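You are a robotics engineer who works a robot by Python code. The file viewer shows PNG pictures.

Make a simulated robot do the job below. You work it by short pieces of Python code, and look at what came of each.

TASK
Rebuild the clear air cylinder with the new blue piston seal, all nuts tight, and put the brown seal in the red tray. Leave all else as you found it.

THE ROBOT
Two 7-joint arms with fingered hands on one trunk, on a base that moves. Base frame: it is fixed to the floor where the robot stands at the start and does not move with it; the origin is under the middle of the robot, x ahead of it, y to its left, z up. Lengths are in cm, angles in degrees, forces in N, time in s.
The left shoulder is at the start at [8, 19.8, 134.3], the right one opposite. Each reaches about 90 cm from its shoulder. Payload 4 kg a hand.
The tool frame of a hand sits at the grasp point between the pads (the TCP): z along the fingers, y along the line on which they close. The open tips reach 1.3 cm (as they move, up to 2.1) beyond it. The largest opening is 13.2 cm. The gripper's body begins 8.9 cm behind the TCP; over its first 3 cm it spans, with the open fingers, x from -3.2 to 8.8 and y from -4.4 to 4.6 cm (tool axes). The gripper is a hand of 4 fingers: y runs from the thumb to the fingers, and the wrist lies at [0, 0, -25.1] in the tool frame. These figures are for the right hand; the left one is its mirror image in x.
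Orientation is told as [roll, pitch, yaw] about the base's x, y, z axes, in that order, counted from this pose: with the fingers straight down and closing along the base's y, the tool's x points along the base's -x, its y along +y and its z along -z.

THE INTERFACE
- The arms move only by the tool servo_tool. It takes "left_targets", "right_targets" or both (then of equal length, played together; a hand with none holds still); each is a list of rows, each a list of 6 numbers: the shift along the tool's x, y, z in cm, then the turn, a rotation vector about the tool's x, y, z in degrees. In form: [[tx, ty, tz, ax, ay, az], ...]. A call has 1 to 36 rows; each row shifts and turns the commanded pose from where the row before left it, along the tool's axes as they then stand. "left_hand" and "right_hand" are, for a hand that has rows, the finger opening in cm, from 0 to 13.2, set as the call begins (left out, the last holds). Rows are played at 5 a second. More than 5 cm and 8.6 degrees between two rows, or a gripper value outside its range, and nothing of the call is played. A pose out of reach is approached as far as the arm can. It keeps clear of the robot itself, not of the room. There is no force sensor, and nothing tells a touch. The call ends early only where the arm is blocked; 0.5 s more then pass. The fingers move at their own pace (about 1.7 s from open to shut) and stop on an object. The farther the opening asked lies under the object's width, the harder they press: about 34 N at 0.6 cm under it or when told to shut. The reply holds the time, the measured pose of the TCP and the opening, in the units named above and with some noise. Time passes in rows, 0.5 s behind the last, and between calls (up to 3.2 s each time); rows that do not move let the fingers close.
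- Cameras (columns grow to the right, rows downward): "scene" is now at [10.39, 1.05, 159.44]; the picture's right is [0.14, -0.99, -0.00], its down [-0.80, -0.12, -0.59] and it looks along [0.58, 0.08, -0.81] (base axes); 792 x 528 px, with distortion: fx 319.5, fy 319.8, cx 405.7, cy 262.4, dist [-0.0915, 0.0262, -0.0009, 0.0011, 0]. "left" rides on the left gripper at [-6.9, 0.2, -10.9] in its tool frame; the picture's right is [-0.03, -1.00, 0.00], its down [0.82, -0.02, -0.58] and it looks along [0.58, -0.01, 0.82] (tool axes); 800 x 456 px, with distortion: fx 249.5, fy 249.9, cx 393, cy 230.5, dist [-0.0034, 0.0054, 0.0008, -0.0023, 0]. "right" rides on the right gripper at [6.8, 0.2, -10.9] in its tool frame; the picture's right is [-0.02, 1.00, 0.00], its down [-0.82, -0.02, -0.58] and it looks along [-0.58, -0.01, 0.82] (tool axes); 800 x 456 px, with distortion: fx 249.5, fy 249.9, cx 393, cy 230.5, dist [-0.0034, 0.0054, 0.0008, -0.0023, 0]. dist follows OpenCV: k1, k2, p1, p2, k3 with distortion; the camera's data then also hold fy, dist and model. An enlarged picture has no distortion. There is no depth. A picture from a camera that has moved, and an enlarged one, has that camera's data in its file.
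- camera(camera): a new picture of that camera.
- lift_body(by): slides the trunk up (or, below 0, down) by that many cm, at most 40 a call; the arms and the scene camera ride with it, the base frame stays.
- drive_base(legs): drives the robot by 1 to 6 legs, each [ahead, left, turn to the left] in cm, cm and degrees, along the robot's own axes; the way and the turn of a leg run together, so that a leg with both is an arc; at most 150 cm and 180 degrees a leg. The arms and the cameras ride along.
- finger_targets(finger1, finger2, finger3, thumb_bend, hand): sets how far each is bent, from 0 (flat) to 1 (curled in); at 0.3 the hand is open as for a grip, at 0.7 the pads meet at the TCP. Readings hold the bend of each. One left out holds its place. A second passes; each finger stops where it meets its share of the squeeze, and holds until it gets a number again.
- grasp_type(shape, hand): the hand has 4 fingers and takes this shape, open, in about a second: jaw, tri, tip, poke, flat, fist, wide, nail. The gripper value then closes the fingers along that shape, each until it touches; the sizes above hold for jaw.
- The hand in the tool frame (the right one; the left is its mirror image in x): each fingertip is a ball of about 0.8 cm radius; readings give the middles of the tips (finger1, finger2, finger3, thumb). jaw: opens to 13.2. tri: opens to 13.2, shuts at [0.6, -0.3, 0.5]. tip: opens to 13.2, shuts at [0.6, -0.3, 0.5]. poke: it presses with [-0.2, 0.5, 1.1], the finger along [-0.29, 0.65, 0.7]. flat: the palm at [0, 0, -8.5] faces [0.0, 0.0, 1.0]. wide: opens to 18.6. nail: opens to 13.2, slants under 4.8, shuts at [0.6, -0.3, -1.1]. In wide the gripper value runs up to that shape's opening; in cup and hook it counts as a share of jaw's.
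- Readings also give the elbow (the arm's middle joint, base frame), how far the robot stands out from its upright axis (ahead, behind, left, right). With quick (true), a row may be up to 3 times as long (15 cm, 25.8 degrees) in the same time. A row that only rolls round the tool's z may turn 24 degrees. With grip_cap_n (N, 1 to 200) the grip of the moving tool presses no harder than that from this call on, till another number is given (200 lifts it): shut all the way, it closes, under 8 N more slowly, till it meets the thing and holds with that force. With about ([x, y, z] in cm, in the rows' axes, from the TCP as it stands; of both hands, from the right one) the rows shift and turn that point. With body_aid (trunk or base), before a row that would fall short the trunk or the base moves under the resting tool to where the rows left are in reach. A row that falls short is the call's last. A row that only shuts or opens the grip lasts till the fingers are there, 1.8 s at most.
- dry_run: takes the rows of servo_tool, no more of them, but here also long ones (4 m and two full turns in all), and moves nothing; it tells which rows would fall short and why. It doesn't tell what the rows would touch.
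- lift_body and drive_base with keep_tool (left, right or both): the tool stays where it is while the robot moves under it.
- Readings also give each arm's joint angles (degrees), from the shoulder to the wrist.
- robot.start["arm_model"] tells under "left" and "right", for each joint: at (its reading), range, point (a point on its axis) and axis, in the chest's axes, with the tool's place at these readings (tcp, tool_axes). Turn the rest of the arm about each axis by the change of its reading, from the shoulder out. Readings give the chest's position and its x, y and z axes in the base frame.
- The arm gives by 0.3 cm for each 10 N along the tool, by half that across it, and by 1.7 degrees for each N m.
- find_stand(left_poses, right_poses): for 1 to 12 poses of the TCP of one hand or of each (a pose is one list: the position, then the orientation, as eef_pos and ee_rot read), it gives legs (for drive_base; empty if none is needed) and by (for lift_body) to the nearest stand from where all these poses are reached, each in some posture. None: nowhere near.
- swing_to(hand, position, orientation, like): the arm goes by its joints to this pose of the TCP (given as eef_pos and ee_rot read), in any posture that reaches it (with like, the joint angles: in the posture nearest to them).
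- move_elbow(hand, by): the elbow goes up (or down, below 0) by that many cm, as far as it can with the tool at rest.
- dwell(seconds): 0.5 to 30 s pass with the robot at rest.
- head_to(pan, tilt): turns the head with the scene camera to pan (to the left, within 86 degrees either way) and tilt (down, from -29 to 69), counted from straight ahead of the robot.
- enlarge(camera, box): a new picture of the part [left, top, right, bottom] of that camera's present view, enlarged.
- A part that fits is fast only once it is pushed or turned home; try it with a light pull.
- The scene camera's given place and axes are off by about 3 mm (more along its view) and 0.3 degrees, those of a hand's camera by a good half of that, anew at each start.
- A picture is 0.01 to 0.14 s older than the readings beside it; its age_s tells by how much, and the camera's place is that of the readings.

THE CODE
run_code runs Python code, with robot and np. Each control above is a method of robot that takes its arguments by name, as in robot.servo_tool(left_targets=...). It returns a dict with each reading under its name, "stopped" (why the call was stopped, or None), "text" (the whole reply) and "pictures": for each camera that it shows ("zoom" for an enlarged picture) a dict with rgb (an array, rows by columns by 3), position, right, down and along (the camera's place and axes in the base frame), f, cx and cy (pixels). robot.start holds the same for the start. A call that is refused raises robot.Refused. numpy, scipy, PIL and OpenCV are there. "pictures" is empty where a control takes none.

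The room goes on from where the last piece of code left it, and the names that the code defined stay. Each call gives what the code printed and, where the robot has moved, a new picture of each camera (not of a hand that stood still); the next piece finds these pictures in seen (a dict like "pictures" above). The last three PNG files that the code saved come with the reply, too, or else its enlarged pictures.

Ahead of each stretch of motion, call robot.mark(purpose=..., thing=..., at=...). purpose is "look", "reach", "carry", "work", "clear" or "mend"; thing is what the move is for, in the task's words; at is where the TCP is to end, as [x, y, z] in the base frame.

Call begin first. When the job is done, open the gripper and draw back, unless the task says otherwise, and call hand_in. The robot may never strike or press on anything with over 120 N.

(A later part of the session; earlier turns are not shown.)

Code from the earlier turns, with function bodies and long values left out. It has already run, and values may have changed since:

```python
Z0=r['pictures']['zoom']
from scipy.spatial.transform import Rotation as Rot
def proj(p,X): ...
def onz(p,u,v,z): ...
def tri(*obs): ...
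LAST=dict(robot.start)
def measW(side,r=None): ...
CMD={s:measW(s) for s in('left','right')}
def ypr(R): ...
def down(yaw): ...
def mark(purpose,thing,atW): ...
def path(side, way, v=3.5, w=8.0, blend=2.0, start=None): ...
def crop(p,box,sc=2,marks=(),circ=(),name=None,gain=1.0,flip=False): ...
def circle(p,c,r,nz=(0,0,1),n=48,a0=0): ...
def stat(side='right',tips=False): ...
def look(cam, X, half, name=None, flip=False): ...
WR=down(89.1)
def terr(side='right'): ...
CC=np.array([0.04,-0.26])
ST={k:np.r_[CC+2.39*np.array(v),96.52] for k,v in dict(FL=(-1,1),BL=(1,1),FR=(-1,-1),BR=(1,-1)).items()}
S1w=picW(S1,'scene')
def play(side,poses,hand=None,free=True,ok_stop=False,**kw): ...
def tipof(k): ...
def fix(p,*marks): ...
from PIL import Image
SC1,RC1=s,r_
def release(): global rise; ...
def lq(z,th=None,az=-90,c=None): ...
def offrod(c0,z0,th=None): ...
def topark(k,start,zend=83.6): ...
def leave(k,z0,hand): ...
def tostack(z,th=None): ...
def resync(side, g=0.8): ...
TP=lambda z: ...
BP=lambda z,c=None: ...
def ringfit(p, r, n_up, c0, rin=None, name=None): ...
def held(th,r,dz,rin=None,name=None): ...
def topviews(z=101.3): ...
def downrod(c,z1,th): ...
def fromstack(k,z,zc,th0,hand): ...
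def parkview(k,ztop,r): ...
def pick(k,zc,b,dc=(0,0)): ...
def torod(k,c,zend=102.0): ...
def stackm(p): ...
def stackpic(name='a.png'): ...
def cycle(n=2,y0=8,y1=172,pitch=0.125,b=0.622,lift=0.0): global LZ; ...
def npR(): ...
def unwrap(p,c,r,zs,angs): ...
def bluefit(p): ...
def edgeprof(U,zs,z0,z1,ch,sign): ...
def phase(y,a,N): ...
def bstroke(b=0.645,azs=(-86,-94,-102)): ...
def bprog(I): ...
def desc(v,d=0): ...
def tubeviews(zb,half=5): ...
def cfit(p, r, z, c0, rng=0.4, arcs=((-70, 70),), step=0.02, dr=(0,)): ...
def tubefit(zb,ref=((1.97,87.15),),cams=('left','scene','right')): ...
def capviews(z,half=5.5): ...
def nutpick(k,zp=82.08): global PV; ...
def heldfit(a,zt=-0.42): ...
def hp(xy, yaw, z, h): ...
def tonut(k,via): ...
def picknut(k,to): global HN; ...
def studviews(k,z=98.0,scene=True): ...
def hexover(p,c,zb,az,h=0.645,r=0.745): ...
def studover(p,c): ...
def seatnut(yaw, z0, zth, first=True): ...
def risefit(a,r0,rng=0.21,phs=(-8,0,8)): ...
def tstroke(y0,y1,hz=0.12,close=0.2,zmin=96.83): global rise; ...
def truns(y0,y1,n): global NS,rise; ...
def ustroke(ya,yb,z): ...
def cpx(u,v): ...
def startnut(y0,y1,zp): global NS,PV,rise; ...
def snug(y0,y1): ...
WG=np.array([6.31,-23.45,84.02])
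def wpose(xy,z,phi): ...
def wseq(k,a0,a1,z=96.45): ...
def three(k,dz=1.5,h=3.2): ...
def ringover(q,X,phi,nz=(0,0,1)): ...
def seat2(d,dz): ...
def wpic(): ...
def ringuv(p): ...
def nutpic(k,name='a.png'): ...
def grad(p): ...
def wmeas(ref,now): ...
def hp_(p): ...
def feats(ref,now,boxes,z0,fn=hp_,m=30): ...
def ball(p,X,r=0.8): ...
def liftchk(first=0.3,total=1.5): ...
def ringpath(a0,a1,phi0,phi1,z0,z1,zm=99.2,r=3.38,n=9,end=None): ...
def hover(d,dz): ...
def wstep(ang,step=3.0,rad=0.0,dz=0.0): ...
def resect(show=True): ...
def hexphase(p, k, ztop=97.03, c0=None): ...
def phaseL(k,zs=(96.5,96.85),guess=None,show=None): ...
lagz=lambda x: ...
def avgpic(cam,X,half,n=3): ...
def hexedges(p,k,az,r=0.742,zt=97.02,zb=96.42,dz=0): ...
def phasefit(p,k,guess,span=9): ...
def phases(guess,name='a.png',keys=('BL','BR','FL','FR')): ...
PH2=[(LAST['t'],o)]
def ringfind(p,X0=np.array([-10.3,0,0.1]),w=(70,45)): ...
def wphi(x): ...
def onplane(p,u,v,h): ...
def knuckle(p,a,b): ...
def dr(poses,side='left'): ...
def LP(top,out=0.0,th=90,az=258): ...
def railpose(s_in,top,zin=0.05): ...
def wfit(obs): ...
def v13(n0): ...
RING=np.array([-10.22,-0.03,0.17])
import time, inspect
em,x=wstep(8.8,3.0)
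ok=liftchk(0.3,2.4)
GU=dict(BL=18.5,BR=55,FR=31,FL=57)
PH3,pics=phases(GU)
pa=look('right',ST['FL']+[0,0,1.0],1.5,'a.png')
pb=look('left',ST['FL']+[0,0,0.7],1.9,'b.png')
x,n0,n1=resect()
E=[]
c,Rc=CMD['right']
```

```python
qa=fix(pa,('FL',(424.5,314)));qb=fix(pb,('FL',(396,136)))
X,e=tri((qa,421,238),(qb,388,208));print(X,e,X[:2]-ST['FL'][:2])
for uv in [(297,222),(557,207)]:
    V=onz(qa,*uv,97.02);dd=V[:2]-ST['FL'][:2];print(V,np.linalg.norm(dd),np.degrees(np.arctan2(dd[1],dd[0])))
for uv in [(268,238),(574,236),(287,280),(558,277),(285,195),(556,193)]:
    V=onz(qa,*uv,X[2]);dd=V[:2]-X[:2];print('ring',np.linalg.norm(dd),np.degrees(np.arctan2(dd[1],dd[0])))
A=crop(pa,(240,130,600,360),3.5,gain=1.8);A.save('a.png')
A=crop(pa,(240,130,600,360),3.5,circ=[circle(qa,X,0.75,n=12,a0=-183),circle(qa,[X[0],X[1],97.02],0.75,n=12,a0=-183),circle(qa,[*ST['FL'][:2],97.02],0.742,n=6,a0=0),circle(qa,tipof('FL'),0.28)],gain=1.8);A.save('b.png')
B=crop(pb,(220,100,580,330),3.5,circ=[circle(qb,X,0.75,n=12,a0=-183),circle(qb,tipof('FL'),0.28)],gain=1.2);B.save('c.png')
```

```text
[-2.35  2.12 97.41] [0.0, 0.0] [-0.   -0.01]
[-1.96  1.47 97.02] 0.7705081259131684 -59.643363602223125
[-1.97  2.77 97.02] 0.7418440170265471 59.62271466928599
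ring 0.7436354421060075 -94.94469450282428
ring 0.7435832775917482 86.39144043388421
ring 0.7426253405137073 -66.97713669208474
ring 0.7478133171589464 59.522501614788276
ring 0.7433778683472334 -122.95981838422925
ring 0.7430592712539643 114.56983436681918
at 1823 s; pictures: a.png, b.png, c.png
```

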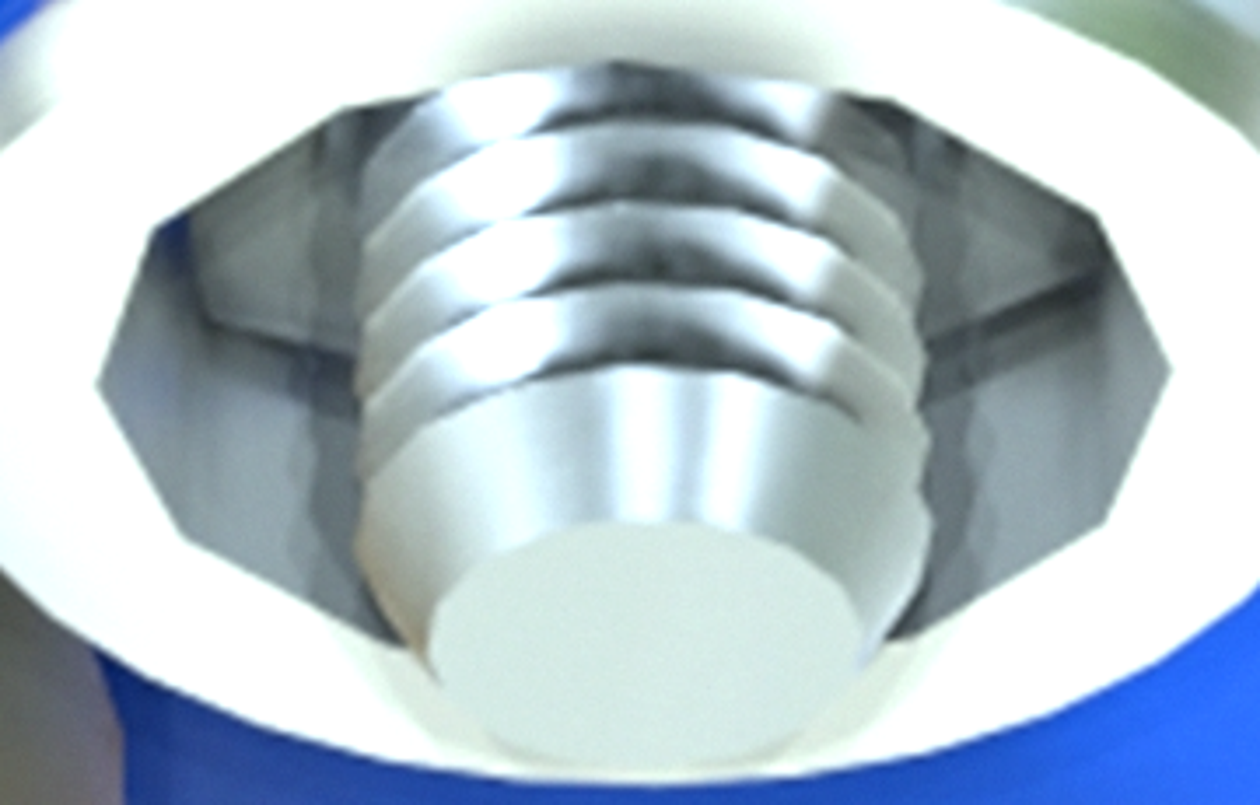

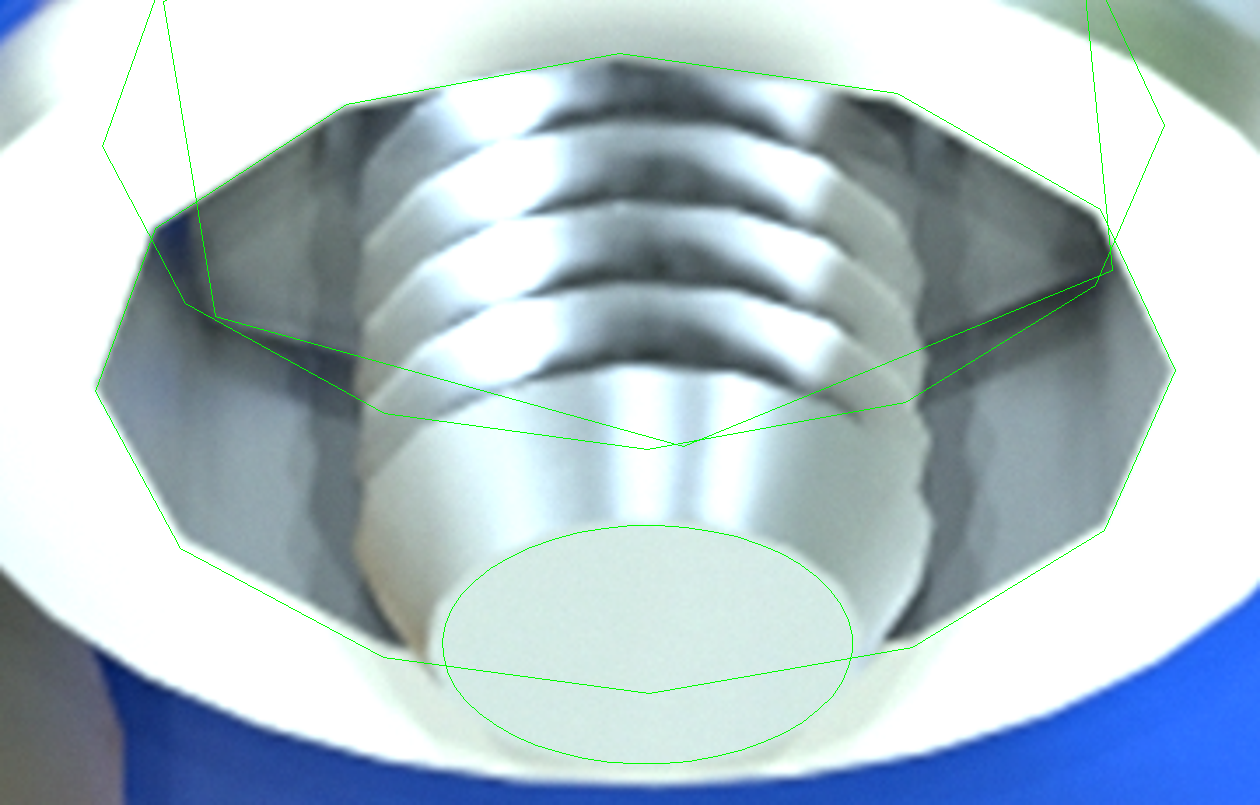

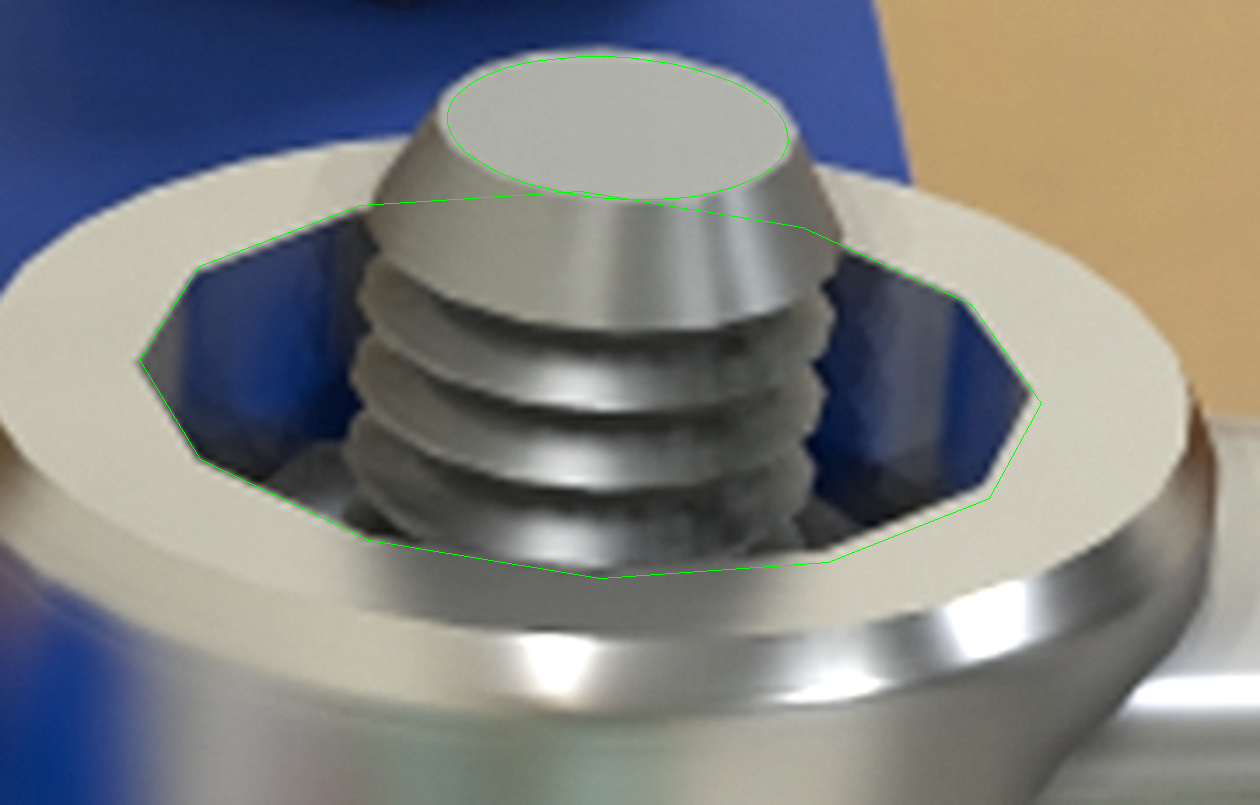

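```python
c,Rc=CMD['right'];piv=(c+Rc@RING)[:2].copy()
em,x=wstep(3.0,1.5);print(em,wphi(x),lagz(x))
pa=look('right',ST['FL']+[0,0,1.0],1.5,'a.png');pb=look('left',ST['FL']+[0,0,0.7],1.9,'b.png')
```

```text
phi cmd -180.2 e [-0.07 -0.09  0.15] e2 [ 0.04 -0.05  0.13] r [-0.07  0.09  0.13] tips [1.03, 1.05, -1.18, -1.28]
shift [ 0.04 -0.24 -0.07] pitch,yaw [ 0.3  -2.19] ring [-10.35   0.     0.19]
[-0.01 -0.07  0.14] -179.50983327583464 0.016015233558346526
at 1823 s; pictures: scene, right, a.png, b.png
```

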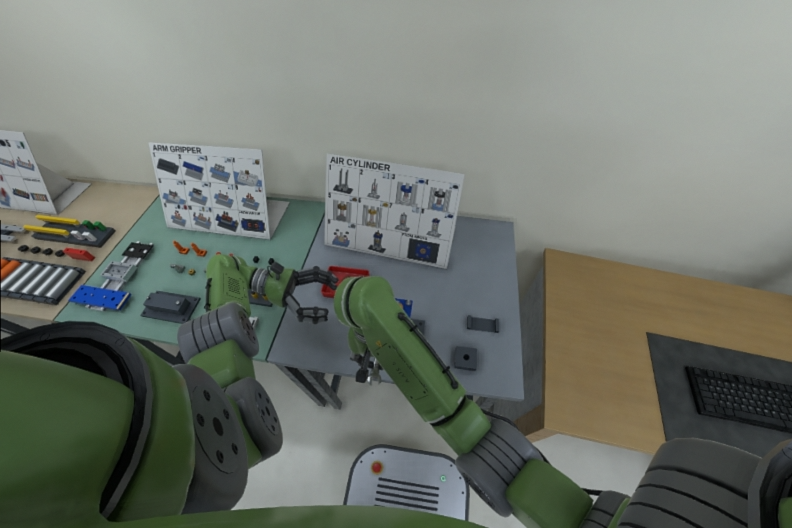

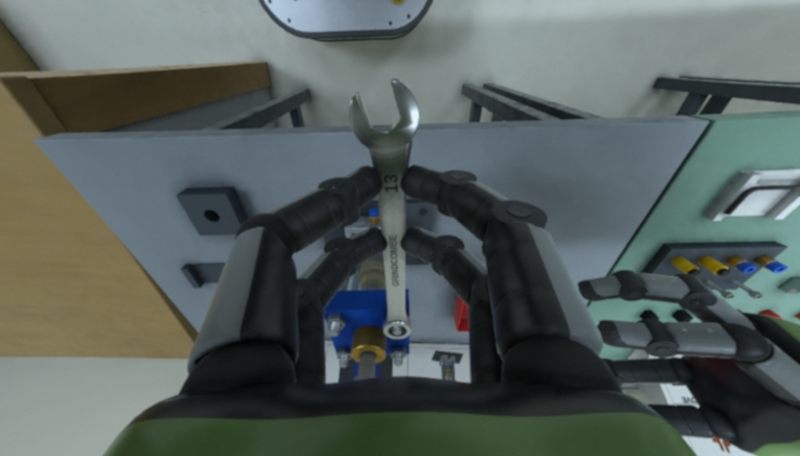

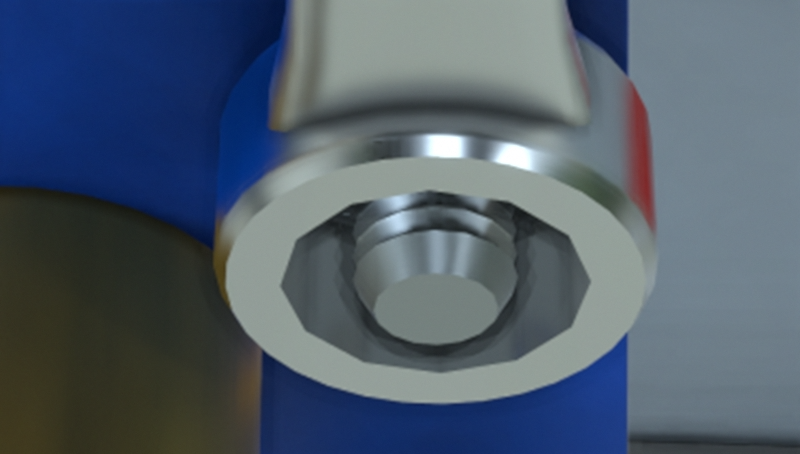

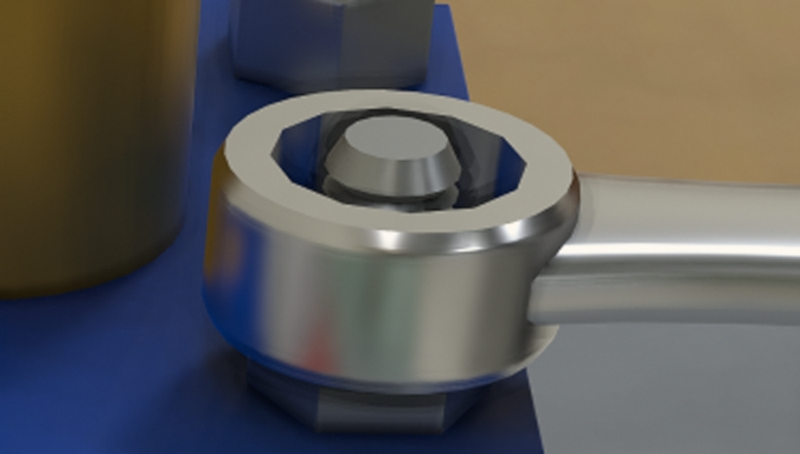

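```python
P,R=CMD['right']
play('right',[(P+[0,0,2.1*s],R) for s in(0.12,0.35,0.7,1)],free=False)
stat('right',True);x=resect()[0]
GU=dict(BL=19,BR=55,FR=31,FL=60)
PH3,pics=phases(GU);print(PH3,LAST['t'])
```

```text
right t 1824.5 pos [-12.38   2.37  99.83] rpy [ 0.07 -0.33 -0.4 ] err [-0.07 -0.08 -0.12] [ 0.11 -0.02 -0.23] open 0.98 j [-50. -14.  59.  71. 115. 154.  76.] trunk 140.96 stop None
  tips [[1.84, 1.03, 0.42], [-1.84, 1.05, 0.41], [-1.79, -1.18, 0.48], [1.79, -1.28, 0.5]] [0.69, 0.69, 0.68, 0.66]
scores [0.96, 0.93, 0.92, 0.89, 0.91, 0.91, 1] res [ 0.4 -0.1  0.3  0.  -0.1  0.3 -0.5  0.2 -0.2 -0.1 -0.8 -0.4  0.9  0.1]
shift [ 0.08 -0.24 -0.13] pitch,yaw [ 0.67 -2.2 ] ring [-10.31   0.01   0.19]
{'BL': [18.25, 18.0], 'BR': [55.0, 54.75], 'FL': [60.25, 65.5], 'FR': [31.0, 40.0]} 1824.5
at 1825 s; pictures: scene, right, a.png
```

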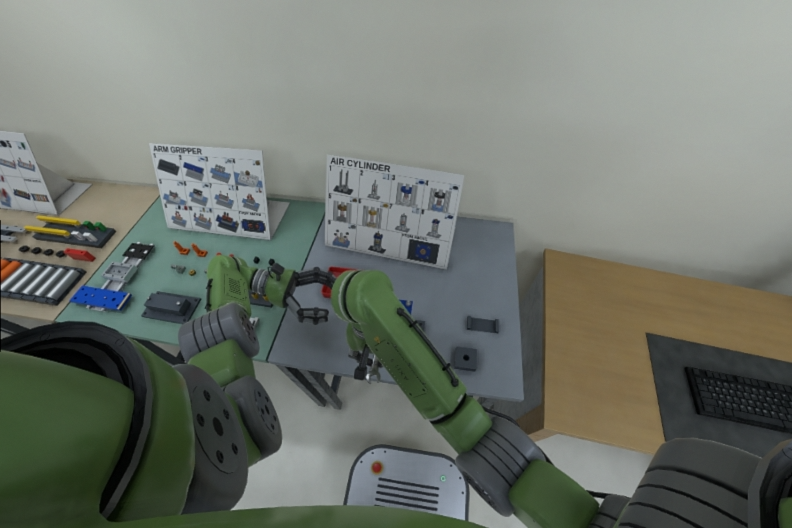

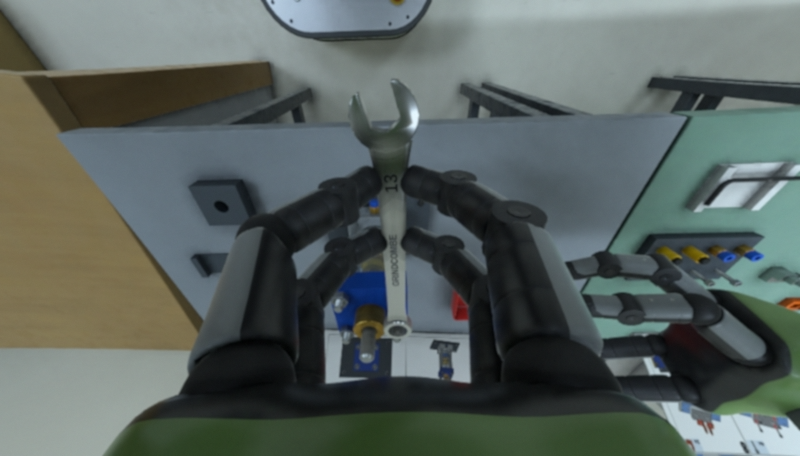

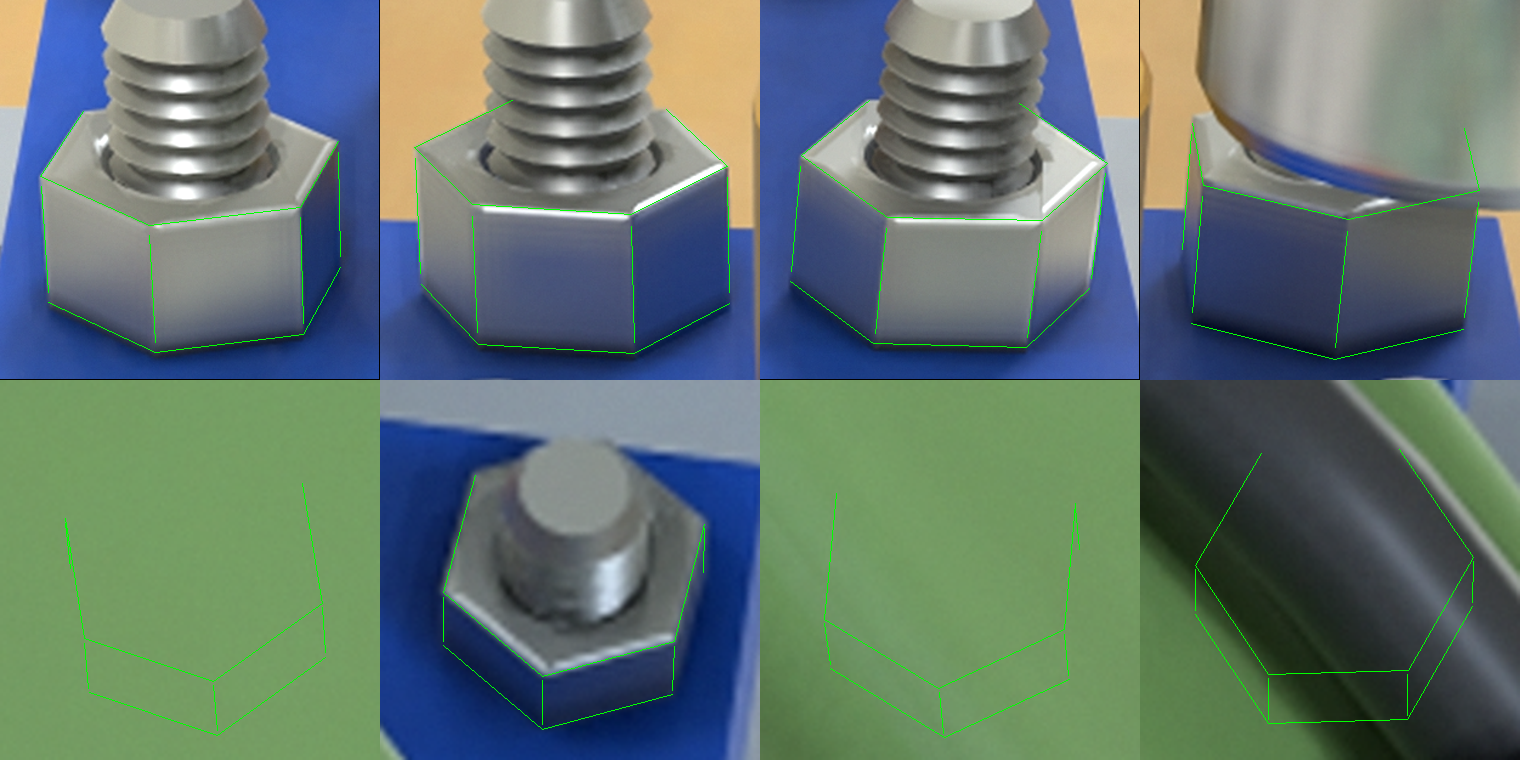

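```python
import linecache,re
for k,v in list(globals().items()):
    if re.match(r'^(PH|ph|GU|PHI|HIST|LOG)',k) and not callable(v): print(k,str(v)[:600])
keys=[k for k in linecache.cache if k.startswith('code')];keys.sort(key=lambda s:int(s[4:]))
print(len(keys),keys[-5:])
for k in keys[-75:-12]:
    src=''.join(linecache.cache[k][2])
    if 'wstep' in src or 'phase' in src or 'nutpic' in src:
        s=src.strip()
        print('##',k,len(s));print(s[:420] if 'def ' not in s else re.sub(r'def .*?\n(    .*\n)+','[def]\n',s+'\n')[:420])
```

```text
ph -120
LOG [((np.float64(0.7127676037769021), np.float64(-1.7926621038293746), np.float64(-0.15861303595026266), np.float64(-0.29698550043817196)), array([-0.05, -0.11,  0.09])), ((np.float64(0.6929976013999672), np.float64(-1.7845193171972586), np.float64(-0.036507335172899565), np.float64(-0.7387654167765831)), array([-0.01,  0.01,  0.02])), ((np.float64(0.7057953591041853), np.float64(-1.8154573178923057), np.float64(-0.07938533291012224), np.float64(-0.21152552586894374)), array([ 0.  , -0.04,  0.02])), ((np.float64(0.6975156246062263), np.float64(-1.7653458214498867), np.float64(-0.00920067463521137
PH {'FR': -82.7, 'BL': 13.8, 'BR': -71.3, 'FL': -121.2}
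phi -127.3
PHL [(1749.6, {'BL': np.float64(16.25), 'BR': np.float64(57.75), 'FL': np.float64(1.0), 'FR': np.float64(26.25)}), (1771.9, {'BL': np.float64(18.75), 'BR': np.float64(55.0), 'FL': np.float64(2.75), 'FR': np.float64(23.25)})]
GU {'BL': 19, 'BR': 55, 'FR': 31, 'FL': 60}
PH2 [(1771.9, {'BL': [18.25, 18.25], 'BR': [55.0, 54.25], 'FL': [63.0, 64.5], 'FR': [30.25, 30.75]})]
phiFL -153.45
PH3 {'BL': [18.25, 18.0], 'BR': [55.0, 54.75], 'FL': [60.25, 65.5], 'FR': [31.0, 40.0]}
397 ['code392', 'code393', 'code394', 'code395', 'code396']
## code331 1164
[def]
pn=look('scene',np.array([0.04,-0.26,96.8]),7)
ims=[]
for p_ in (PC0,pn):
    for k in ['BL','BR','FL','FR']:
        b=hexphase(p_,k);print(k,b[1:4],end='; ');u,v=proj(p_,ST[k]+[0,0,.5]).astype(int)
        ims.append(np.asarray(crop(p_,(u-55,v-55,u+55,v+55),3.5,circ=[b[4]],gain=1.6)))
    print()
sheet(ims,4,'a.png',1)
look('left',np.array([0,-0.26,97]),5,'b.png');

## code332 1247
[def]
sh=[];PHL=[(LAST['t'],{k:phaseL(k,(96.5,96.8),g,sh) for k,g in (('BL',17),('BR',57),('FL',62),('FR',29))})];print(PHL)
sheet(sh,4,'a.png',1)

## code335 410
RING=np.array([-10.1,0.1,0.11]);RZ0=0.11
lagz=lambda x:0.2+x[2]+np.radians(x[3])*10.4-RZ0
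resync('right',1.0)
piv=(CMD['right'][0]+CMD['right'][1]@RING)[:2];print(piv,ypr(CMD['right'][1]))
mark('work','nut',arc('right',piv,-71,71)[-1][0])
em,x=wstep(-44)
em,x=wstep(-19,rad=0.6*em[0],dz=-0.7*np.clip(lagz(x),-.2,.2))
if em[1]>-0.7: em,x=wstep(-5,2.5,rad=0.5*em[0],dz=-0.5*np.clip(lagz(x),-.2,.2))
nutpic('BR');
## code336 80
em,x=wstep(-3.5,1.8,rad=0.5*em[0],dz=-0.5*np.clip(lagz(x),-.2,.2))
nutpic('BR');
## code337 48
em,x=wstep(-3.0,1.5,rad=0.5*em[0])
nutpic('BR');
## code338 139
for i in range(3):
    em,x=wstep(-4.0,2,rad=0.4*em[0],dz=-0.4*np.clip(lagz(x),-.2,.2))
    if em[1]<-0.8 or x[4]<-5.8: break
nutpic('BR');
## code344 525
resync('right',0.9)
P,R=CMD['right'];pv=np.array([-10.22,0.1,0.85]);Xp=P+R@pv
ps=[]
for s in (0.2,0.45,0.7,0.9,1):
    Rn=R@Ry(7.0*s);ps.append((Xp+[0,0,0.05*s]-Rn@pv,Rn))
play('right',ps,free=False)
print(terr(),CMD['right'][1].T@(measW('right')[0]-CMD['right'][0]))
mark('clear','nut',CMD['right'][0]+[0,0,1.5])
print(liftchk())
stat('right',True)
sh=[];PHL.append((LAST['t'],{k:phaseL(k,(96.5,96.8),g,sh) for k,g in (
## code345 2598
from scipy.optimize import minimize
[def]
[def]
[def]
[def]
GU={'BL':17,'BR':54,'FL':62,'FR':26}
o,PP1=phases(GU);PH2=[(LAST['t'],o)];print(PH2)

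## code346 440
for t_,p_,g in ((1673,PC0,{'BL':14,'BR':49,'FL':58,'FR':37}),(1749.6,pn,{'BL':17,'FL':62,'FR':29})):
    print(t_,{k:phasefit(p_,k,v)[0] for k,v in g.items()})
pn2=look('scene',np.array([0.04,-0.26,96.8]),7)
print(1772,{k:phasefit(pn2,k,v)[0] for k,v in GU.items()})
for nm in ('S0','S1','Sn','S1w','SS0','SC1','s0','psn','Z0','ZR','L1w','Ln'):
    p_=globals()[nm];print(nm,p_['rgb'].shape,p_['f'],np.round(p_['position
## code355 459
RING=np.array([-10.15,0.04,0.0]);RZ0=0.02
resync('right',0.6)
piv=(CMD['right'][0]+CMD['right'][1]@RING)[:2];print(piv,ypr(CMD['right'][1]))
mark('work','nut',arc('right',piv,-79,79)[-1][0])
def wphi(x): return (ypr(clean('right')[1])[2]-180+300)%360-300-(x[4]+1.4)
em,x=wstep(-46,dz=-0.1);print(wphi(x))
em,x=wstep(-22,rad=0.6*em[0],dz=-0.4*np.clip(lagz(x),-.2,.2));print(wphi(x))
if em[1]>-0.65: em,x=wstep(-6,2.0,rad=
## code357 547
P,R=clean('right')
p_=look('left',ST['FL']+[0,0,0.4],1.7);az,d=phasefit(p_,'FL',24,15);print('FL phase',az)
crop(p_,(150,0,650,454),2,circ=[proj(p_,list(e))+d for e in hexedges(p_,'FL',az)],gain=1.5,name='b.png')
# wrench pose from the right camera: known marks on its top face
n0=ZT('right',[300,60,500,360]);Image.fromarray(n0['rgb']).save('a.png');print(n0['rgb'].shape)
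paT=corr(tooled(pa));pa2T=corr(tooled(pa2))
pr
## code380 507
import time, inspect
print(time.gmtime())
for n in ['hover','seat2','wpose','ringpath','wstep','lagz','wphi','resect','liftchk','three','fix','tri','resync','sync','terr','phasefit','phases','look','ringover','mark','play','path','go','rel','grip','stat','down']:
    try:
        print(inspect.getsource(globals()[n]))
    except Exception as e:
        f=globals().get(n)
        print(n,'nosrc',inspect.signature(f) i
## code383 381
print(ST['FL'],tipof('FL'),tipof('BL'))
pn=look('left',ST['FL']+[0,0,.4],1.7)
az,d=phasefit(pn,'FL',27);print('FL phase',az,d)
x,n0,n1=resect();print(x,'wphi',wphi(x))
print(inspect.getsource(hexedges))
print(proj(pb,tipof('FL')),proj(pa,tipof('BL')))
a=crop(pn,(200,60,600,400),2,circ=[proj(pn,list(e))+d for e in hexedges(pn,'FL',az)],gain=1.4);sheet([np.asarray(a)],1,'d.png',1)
at 1825 s; pictures: none, as the robot has not moved
```

```python
z1=robot.enlarge(camera='scene',box=[315,150,475,272])['pictures']['zoom']
Image.fromarray(z1['rgb']).resize((z1['rgb'].shape[1]*2,z1['rgb'].shape[0]*2),Image.BICUBIC).save('a.png')
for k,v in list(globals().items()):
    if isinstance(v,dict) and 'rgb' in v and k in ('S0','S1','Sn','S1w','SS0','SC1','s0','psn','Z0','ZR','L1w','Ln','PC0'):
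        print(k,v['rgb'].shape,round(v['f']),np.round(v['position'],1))
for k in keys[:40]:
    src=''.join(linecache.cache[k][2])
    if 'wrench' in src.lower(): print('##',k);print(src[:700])
```

```text
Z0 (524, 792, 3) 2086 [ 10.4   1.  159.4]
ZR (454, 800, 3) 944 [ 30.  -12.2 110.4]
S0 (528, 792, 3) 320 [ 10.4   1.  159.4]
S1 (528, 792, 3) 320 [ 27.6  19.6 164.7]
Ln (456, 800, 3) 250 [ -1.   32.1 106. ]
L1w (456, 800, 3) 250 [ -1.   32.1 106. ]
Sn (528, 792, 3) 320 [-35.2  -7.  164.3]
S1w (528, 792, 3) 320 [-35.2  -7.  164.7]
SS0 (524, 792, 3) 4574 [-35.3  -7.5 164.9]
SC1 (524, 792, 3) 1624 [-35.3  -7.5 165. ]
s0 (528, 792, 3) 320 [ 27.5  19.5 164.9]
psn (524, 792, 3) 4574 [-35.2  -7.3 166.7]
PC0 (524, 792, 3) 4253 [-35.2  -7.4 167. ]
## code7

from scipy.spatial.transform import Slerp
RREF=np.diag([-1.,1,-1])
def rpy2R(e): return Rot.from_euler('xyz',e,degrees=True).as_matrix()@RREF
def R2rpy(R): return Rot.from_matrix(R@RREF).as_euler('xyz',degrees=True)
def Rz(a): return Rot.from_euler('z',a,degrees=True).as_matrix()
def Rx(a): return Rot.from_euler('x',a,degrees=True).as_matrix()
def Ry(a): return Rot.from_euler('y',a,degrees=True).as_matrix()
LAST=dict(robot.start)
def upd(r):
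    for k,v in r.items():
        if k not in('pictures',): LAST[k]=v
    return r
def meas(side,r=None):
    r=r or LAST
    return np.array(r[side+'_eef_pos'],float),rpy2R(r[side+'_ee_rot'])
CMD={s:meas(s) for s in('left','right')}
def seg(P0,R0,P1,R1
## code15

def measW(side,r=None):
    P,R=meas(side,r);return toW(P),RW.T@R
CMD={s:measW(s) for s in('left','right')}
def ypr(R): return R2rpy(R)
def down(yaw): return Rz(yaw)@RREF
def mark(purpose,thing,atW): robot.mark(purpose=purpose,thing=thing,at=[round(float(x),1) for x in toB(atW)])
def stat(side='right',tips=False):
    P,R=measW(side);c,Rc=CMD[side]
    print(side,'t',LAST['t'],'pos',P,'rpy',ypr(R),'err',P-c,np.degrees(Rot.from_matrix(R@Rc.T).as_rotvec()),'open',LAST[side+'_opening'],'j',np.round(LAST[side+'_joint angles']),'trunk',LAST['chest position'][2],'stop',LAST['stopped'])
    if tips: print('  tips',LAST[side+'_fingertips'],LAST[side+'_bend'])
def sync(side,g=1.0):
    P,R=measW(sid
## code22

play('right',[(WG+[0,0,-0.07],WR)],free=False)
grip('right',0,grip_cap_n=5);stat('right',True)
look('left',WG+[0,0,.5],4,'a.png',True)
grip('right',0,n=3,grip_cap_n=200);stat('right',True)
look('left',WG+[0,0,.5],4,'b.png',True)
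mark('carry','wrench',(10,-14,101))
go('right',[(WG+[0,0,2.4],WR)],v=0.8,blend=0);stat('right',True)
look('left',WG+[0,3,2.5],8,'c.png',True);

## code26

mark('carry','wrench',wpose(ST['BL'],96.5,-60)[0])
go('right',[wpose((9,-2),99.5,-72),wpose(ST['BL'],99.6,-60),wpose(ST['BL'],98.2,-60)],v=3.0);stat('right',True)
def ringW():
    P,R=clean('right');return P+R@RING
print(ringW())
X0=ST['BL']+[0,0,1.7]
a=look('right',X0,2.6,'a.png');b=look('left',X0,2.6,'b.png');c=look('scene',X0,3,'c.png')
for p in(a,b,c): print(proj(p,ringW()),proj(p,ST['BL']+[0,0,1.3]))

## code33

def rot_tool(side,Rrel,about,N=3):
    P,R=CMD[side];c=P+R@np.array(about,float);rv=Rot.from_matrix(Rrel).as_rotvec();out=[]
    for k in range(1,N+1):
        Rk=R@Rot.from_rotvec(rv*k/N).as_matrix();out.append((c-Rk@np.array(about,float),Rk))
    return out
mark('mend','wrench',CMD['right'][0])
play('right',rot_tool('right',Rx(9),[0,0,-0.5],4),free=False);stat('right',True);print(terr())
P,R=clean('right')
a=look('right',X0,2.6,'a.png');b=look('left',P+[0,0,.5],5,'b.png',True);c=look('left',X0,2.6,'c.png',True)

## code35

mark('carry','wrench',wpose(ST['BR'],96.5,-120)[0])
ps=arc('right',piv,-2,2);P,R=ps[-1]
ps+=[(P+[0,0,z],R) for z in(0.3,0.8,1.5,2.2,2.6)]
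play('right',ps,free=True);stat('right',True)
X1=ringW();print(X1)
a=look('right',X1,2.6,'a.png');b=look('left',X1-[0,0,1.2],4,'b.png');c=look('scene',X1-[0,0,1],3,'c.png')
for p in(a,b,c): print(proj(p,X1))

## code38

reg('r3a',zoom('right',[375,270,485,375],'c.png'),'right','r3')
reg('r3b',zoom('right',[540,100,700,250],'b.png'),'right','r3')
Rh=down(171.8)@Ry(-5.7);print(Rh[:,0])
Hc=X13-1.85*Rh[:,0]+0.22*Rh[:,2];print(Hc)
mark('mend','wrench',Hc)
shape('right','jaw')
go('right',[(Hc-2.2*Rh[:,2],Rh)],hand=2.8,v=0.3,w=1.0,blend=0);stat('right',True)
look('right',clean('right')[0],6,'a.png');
at 1825 s; pictures: a.png
```

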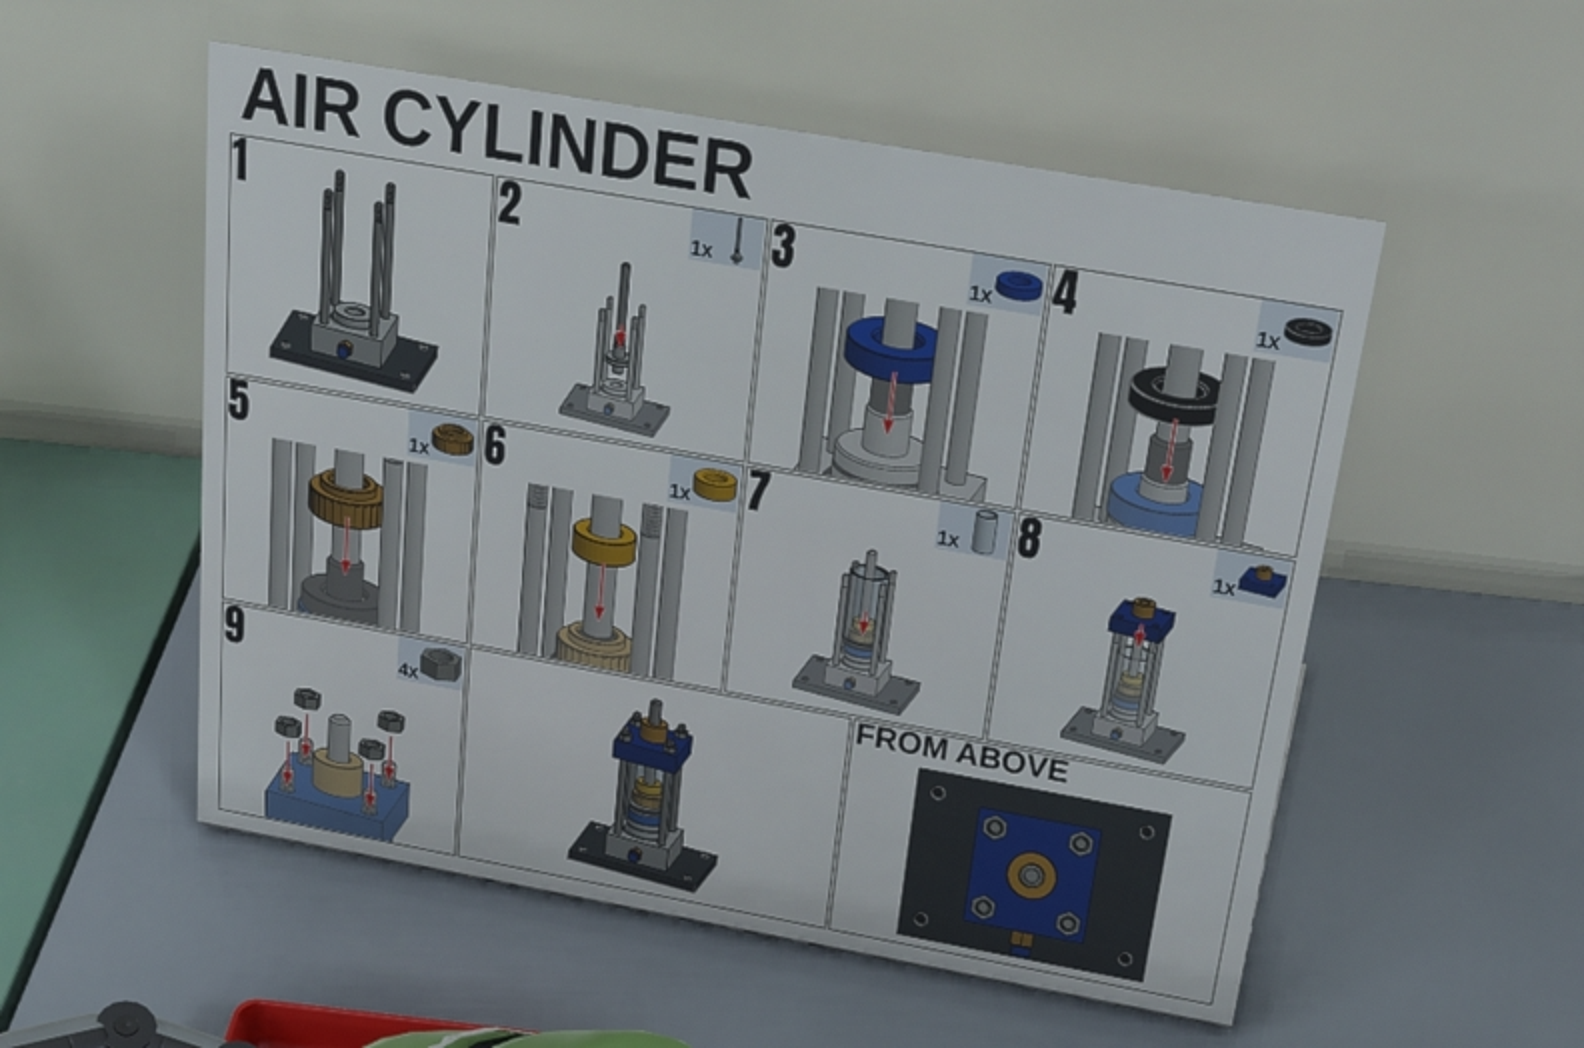

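```python
Image.fromarray(Z0['rgb']).save('a.png');Image.fromarray(SC1['rgb']).save('b.png')
u,v=proj(S1w,[5,-5,82]);print(u,v)
crop(S1w,(int(u-130),int(v-90),int(u+130),int(v+90)),5,marks=[proj(S1w,[15.2,-7.35,82.5]),proj(S1w,[15.0,-19.3,82.4])],gain=1.4,name='c.png')
print(WG,ypr(WR))
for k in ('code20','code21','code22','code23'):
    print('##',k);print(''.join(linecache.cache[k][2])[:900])
```

```text
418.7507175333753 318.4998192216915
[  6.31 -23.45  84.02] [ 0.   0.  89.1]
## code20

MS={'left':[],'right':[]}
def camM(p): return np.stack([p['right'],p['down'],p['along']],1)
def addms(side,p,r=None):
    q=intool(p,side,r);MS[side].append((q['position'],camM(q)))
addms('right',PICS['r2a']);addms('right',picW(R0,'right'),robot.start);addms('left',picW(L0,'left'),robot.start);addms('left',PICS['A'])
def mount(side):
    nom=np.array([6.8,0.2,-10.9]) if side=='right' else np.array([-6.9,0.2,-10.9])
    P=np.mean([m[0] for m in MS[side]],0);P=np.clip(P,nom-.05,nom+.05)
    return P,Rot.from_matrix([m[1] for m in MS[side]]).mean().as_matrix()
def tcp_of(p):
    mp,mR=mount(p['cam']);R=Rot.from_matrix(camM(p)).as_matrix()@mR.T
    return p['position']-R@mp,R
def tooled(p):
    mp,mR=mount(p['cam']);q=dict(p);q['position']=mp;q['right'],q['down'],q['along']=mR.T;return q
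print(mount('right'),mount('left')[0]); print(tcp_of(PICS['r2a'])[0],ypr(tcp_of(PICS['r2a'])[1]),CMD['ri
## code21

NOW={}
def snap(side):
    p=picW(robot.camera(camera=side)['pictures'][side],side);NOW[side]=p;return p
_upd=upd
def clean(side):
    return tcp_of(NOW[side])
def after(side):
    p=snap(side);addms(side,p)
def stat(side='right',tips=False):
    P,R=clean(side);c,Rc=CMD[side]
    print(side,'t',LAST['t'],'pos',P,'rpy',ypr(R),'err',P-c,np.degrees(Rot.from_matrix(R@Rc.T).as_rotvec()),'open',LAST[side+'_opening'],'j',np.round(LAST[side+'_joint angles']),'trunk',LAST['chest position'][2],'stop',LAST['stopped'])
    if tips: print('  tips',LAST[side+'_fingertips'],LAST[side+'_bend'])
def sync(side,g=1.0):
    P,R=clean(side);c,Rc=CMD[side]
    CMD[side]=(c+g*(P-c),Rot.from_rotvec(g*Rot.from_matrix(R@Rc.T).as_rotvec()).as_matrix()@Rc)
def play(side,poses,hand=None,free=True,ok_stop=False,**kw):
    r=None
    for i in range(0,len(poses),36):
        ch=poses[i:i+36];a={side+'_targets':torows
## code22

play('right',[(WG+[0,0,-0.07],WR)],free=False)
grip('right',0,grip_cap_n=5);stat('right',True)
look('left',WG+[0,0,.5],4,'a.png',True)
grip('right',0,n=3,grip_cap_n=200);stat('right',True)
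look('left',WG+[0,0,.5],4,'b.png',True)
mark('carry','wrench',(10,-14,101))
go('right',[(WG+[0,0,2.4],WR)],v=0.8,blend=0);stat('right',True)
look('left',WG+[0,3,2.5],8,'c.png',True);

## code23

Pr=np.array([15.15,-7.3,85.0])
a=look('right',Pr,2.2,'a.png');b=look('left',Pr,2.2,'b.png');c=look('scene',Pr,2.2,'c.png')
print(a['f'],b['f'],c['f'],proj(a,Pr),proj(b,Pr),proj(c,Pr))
at 1825 s; pictures: a.png, b.png, c.png
```

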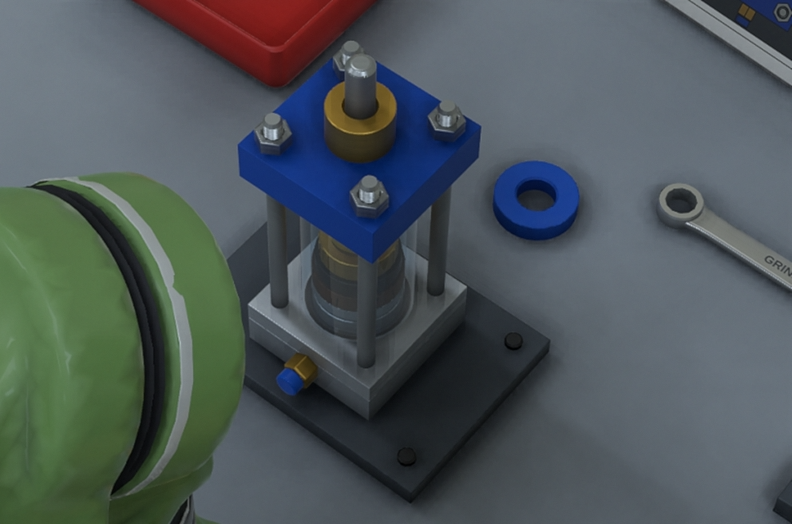

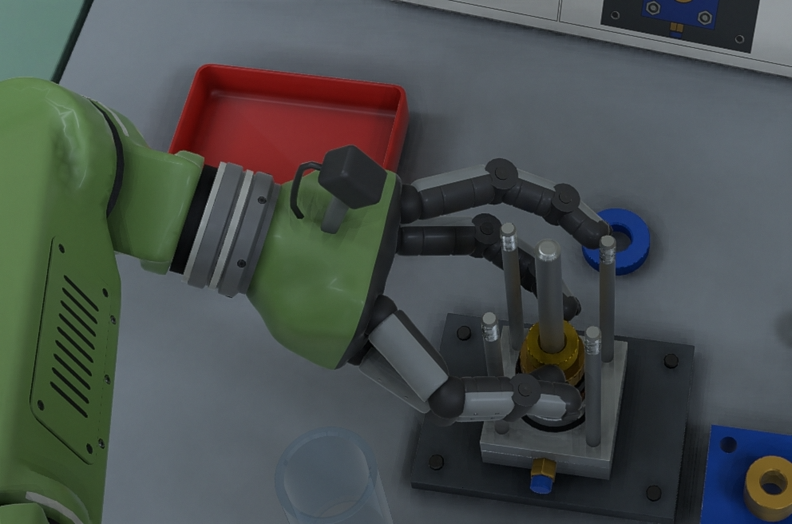

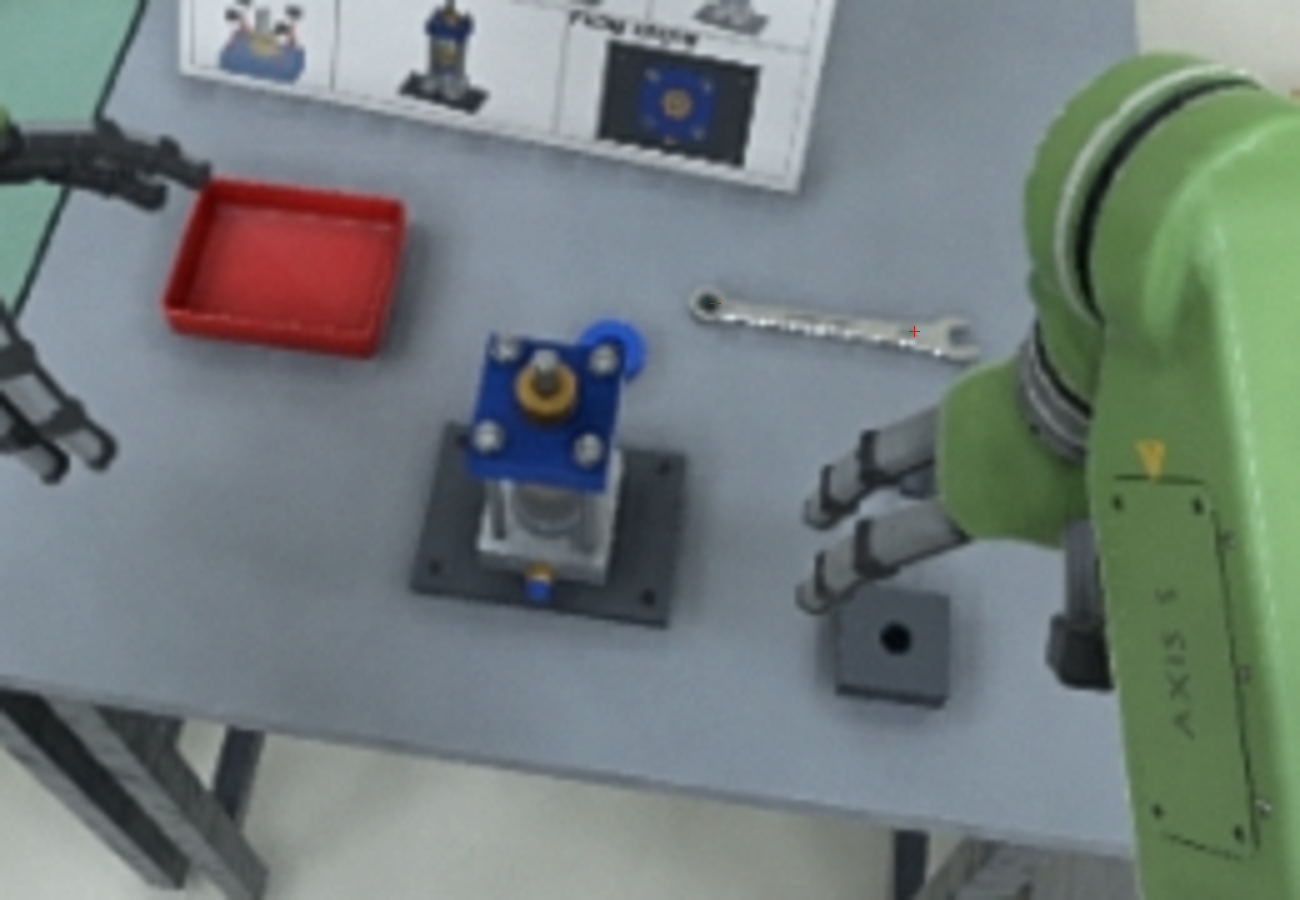

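```python
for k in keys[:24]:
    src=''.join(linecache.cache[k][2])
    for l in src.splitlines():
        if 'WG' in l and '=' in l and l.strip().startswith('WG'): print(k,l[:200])
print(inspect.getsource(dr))
resync('right',0.5)
P,R=CMD['right']
Rf=down(89.1-0.8)   # wrench is yawed 0.8 deg in the hand
x=resect()[0];print(wphi(x))
Rf=down(89.1+(x[4]+1.4))
RG=np.array([-10.17,0.05,0.19])
Pf=np.array([15.2,-7.35,0])-Rf@RG;Pf[2]=84.3;print(Pf,ypr(Rf))
way=[(P+[-0.3,-0.6,3.7],down(3)),(np.array([0.5,-12.5,103.3]),down(50)),(np.array([14.2,-17.3,93.0]),down(86)),(Pf+[0,0,2.5],Rf),(Pf,Rf)]
ps=path('right',way,v=3.0,w=7.5,blend=2.5)
ps=ps[:-1]+[((ps[-2][0]+3*ps[-1][0])/4,Rf),ps[-1]]
for p_,R_ in ps:
    rg=p_+R_@RG;print(np.round(p_,1),round(ypr(R_)[2]),'ring',np.round(rg,1),'r',round(np.linalg.norm(rg[:2]-CC[:2]),1))
dr(ps,'right')
```

```text
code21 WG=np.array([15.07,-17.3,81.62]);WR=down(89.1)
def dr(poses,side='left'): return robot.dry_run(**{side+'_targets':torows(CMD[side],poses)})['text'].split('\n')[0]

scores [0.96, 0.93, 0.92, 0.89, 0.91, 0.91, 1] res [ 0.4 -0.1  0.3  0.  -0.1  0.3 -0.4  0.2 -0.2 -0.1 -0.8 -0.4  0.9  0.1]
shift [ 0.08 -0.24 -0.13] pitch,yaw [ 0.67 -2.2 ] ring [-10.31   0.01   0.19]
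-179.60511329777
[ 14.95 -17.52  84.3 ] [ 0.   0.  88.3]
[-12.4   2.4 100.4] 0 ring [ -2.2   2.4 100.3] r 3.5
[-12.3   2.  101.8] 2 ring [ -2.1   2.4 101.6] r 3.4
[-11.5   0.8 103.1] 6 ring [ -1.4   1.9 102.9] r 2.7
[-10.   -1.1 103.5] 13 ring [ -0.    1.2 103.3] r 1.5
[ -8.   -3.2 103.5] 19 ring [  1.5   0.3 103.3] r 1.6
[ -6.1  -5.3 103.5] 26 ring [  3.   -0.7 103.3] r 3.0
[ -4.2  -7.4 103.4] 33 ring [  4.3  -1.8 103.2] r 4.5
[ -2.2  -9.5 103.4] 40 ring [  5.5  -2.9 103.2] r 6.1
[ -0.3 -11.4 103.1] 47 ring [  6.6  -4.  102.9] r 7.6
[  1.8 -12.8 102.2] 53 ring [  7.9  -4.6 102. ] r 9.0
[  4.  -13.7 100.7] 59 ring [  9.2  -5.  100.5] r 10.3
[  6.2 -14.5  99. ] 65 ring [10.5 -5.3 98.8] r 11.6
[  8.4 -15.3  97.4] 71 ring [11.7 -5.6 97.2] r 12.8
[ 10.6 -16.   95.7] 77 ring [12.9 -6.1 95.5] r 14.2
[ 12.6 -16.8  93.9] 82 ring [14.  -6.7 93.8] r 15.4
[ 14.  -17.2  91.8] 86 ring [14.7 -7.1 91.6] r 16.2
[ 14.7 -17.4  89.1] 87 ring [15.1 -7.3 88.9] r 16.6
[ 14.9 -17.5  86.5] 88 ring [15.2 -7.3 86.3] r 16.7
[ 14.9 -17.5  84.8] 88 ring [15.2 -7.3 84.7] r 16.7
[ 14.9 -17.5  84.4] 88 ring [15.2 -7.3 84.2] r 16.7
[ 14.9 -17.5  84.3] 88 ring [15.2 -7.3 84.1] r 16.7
at 1825 s; pictures: scene, 4119_zoom.png, 4120_zoom.png
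```

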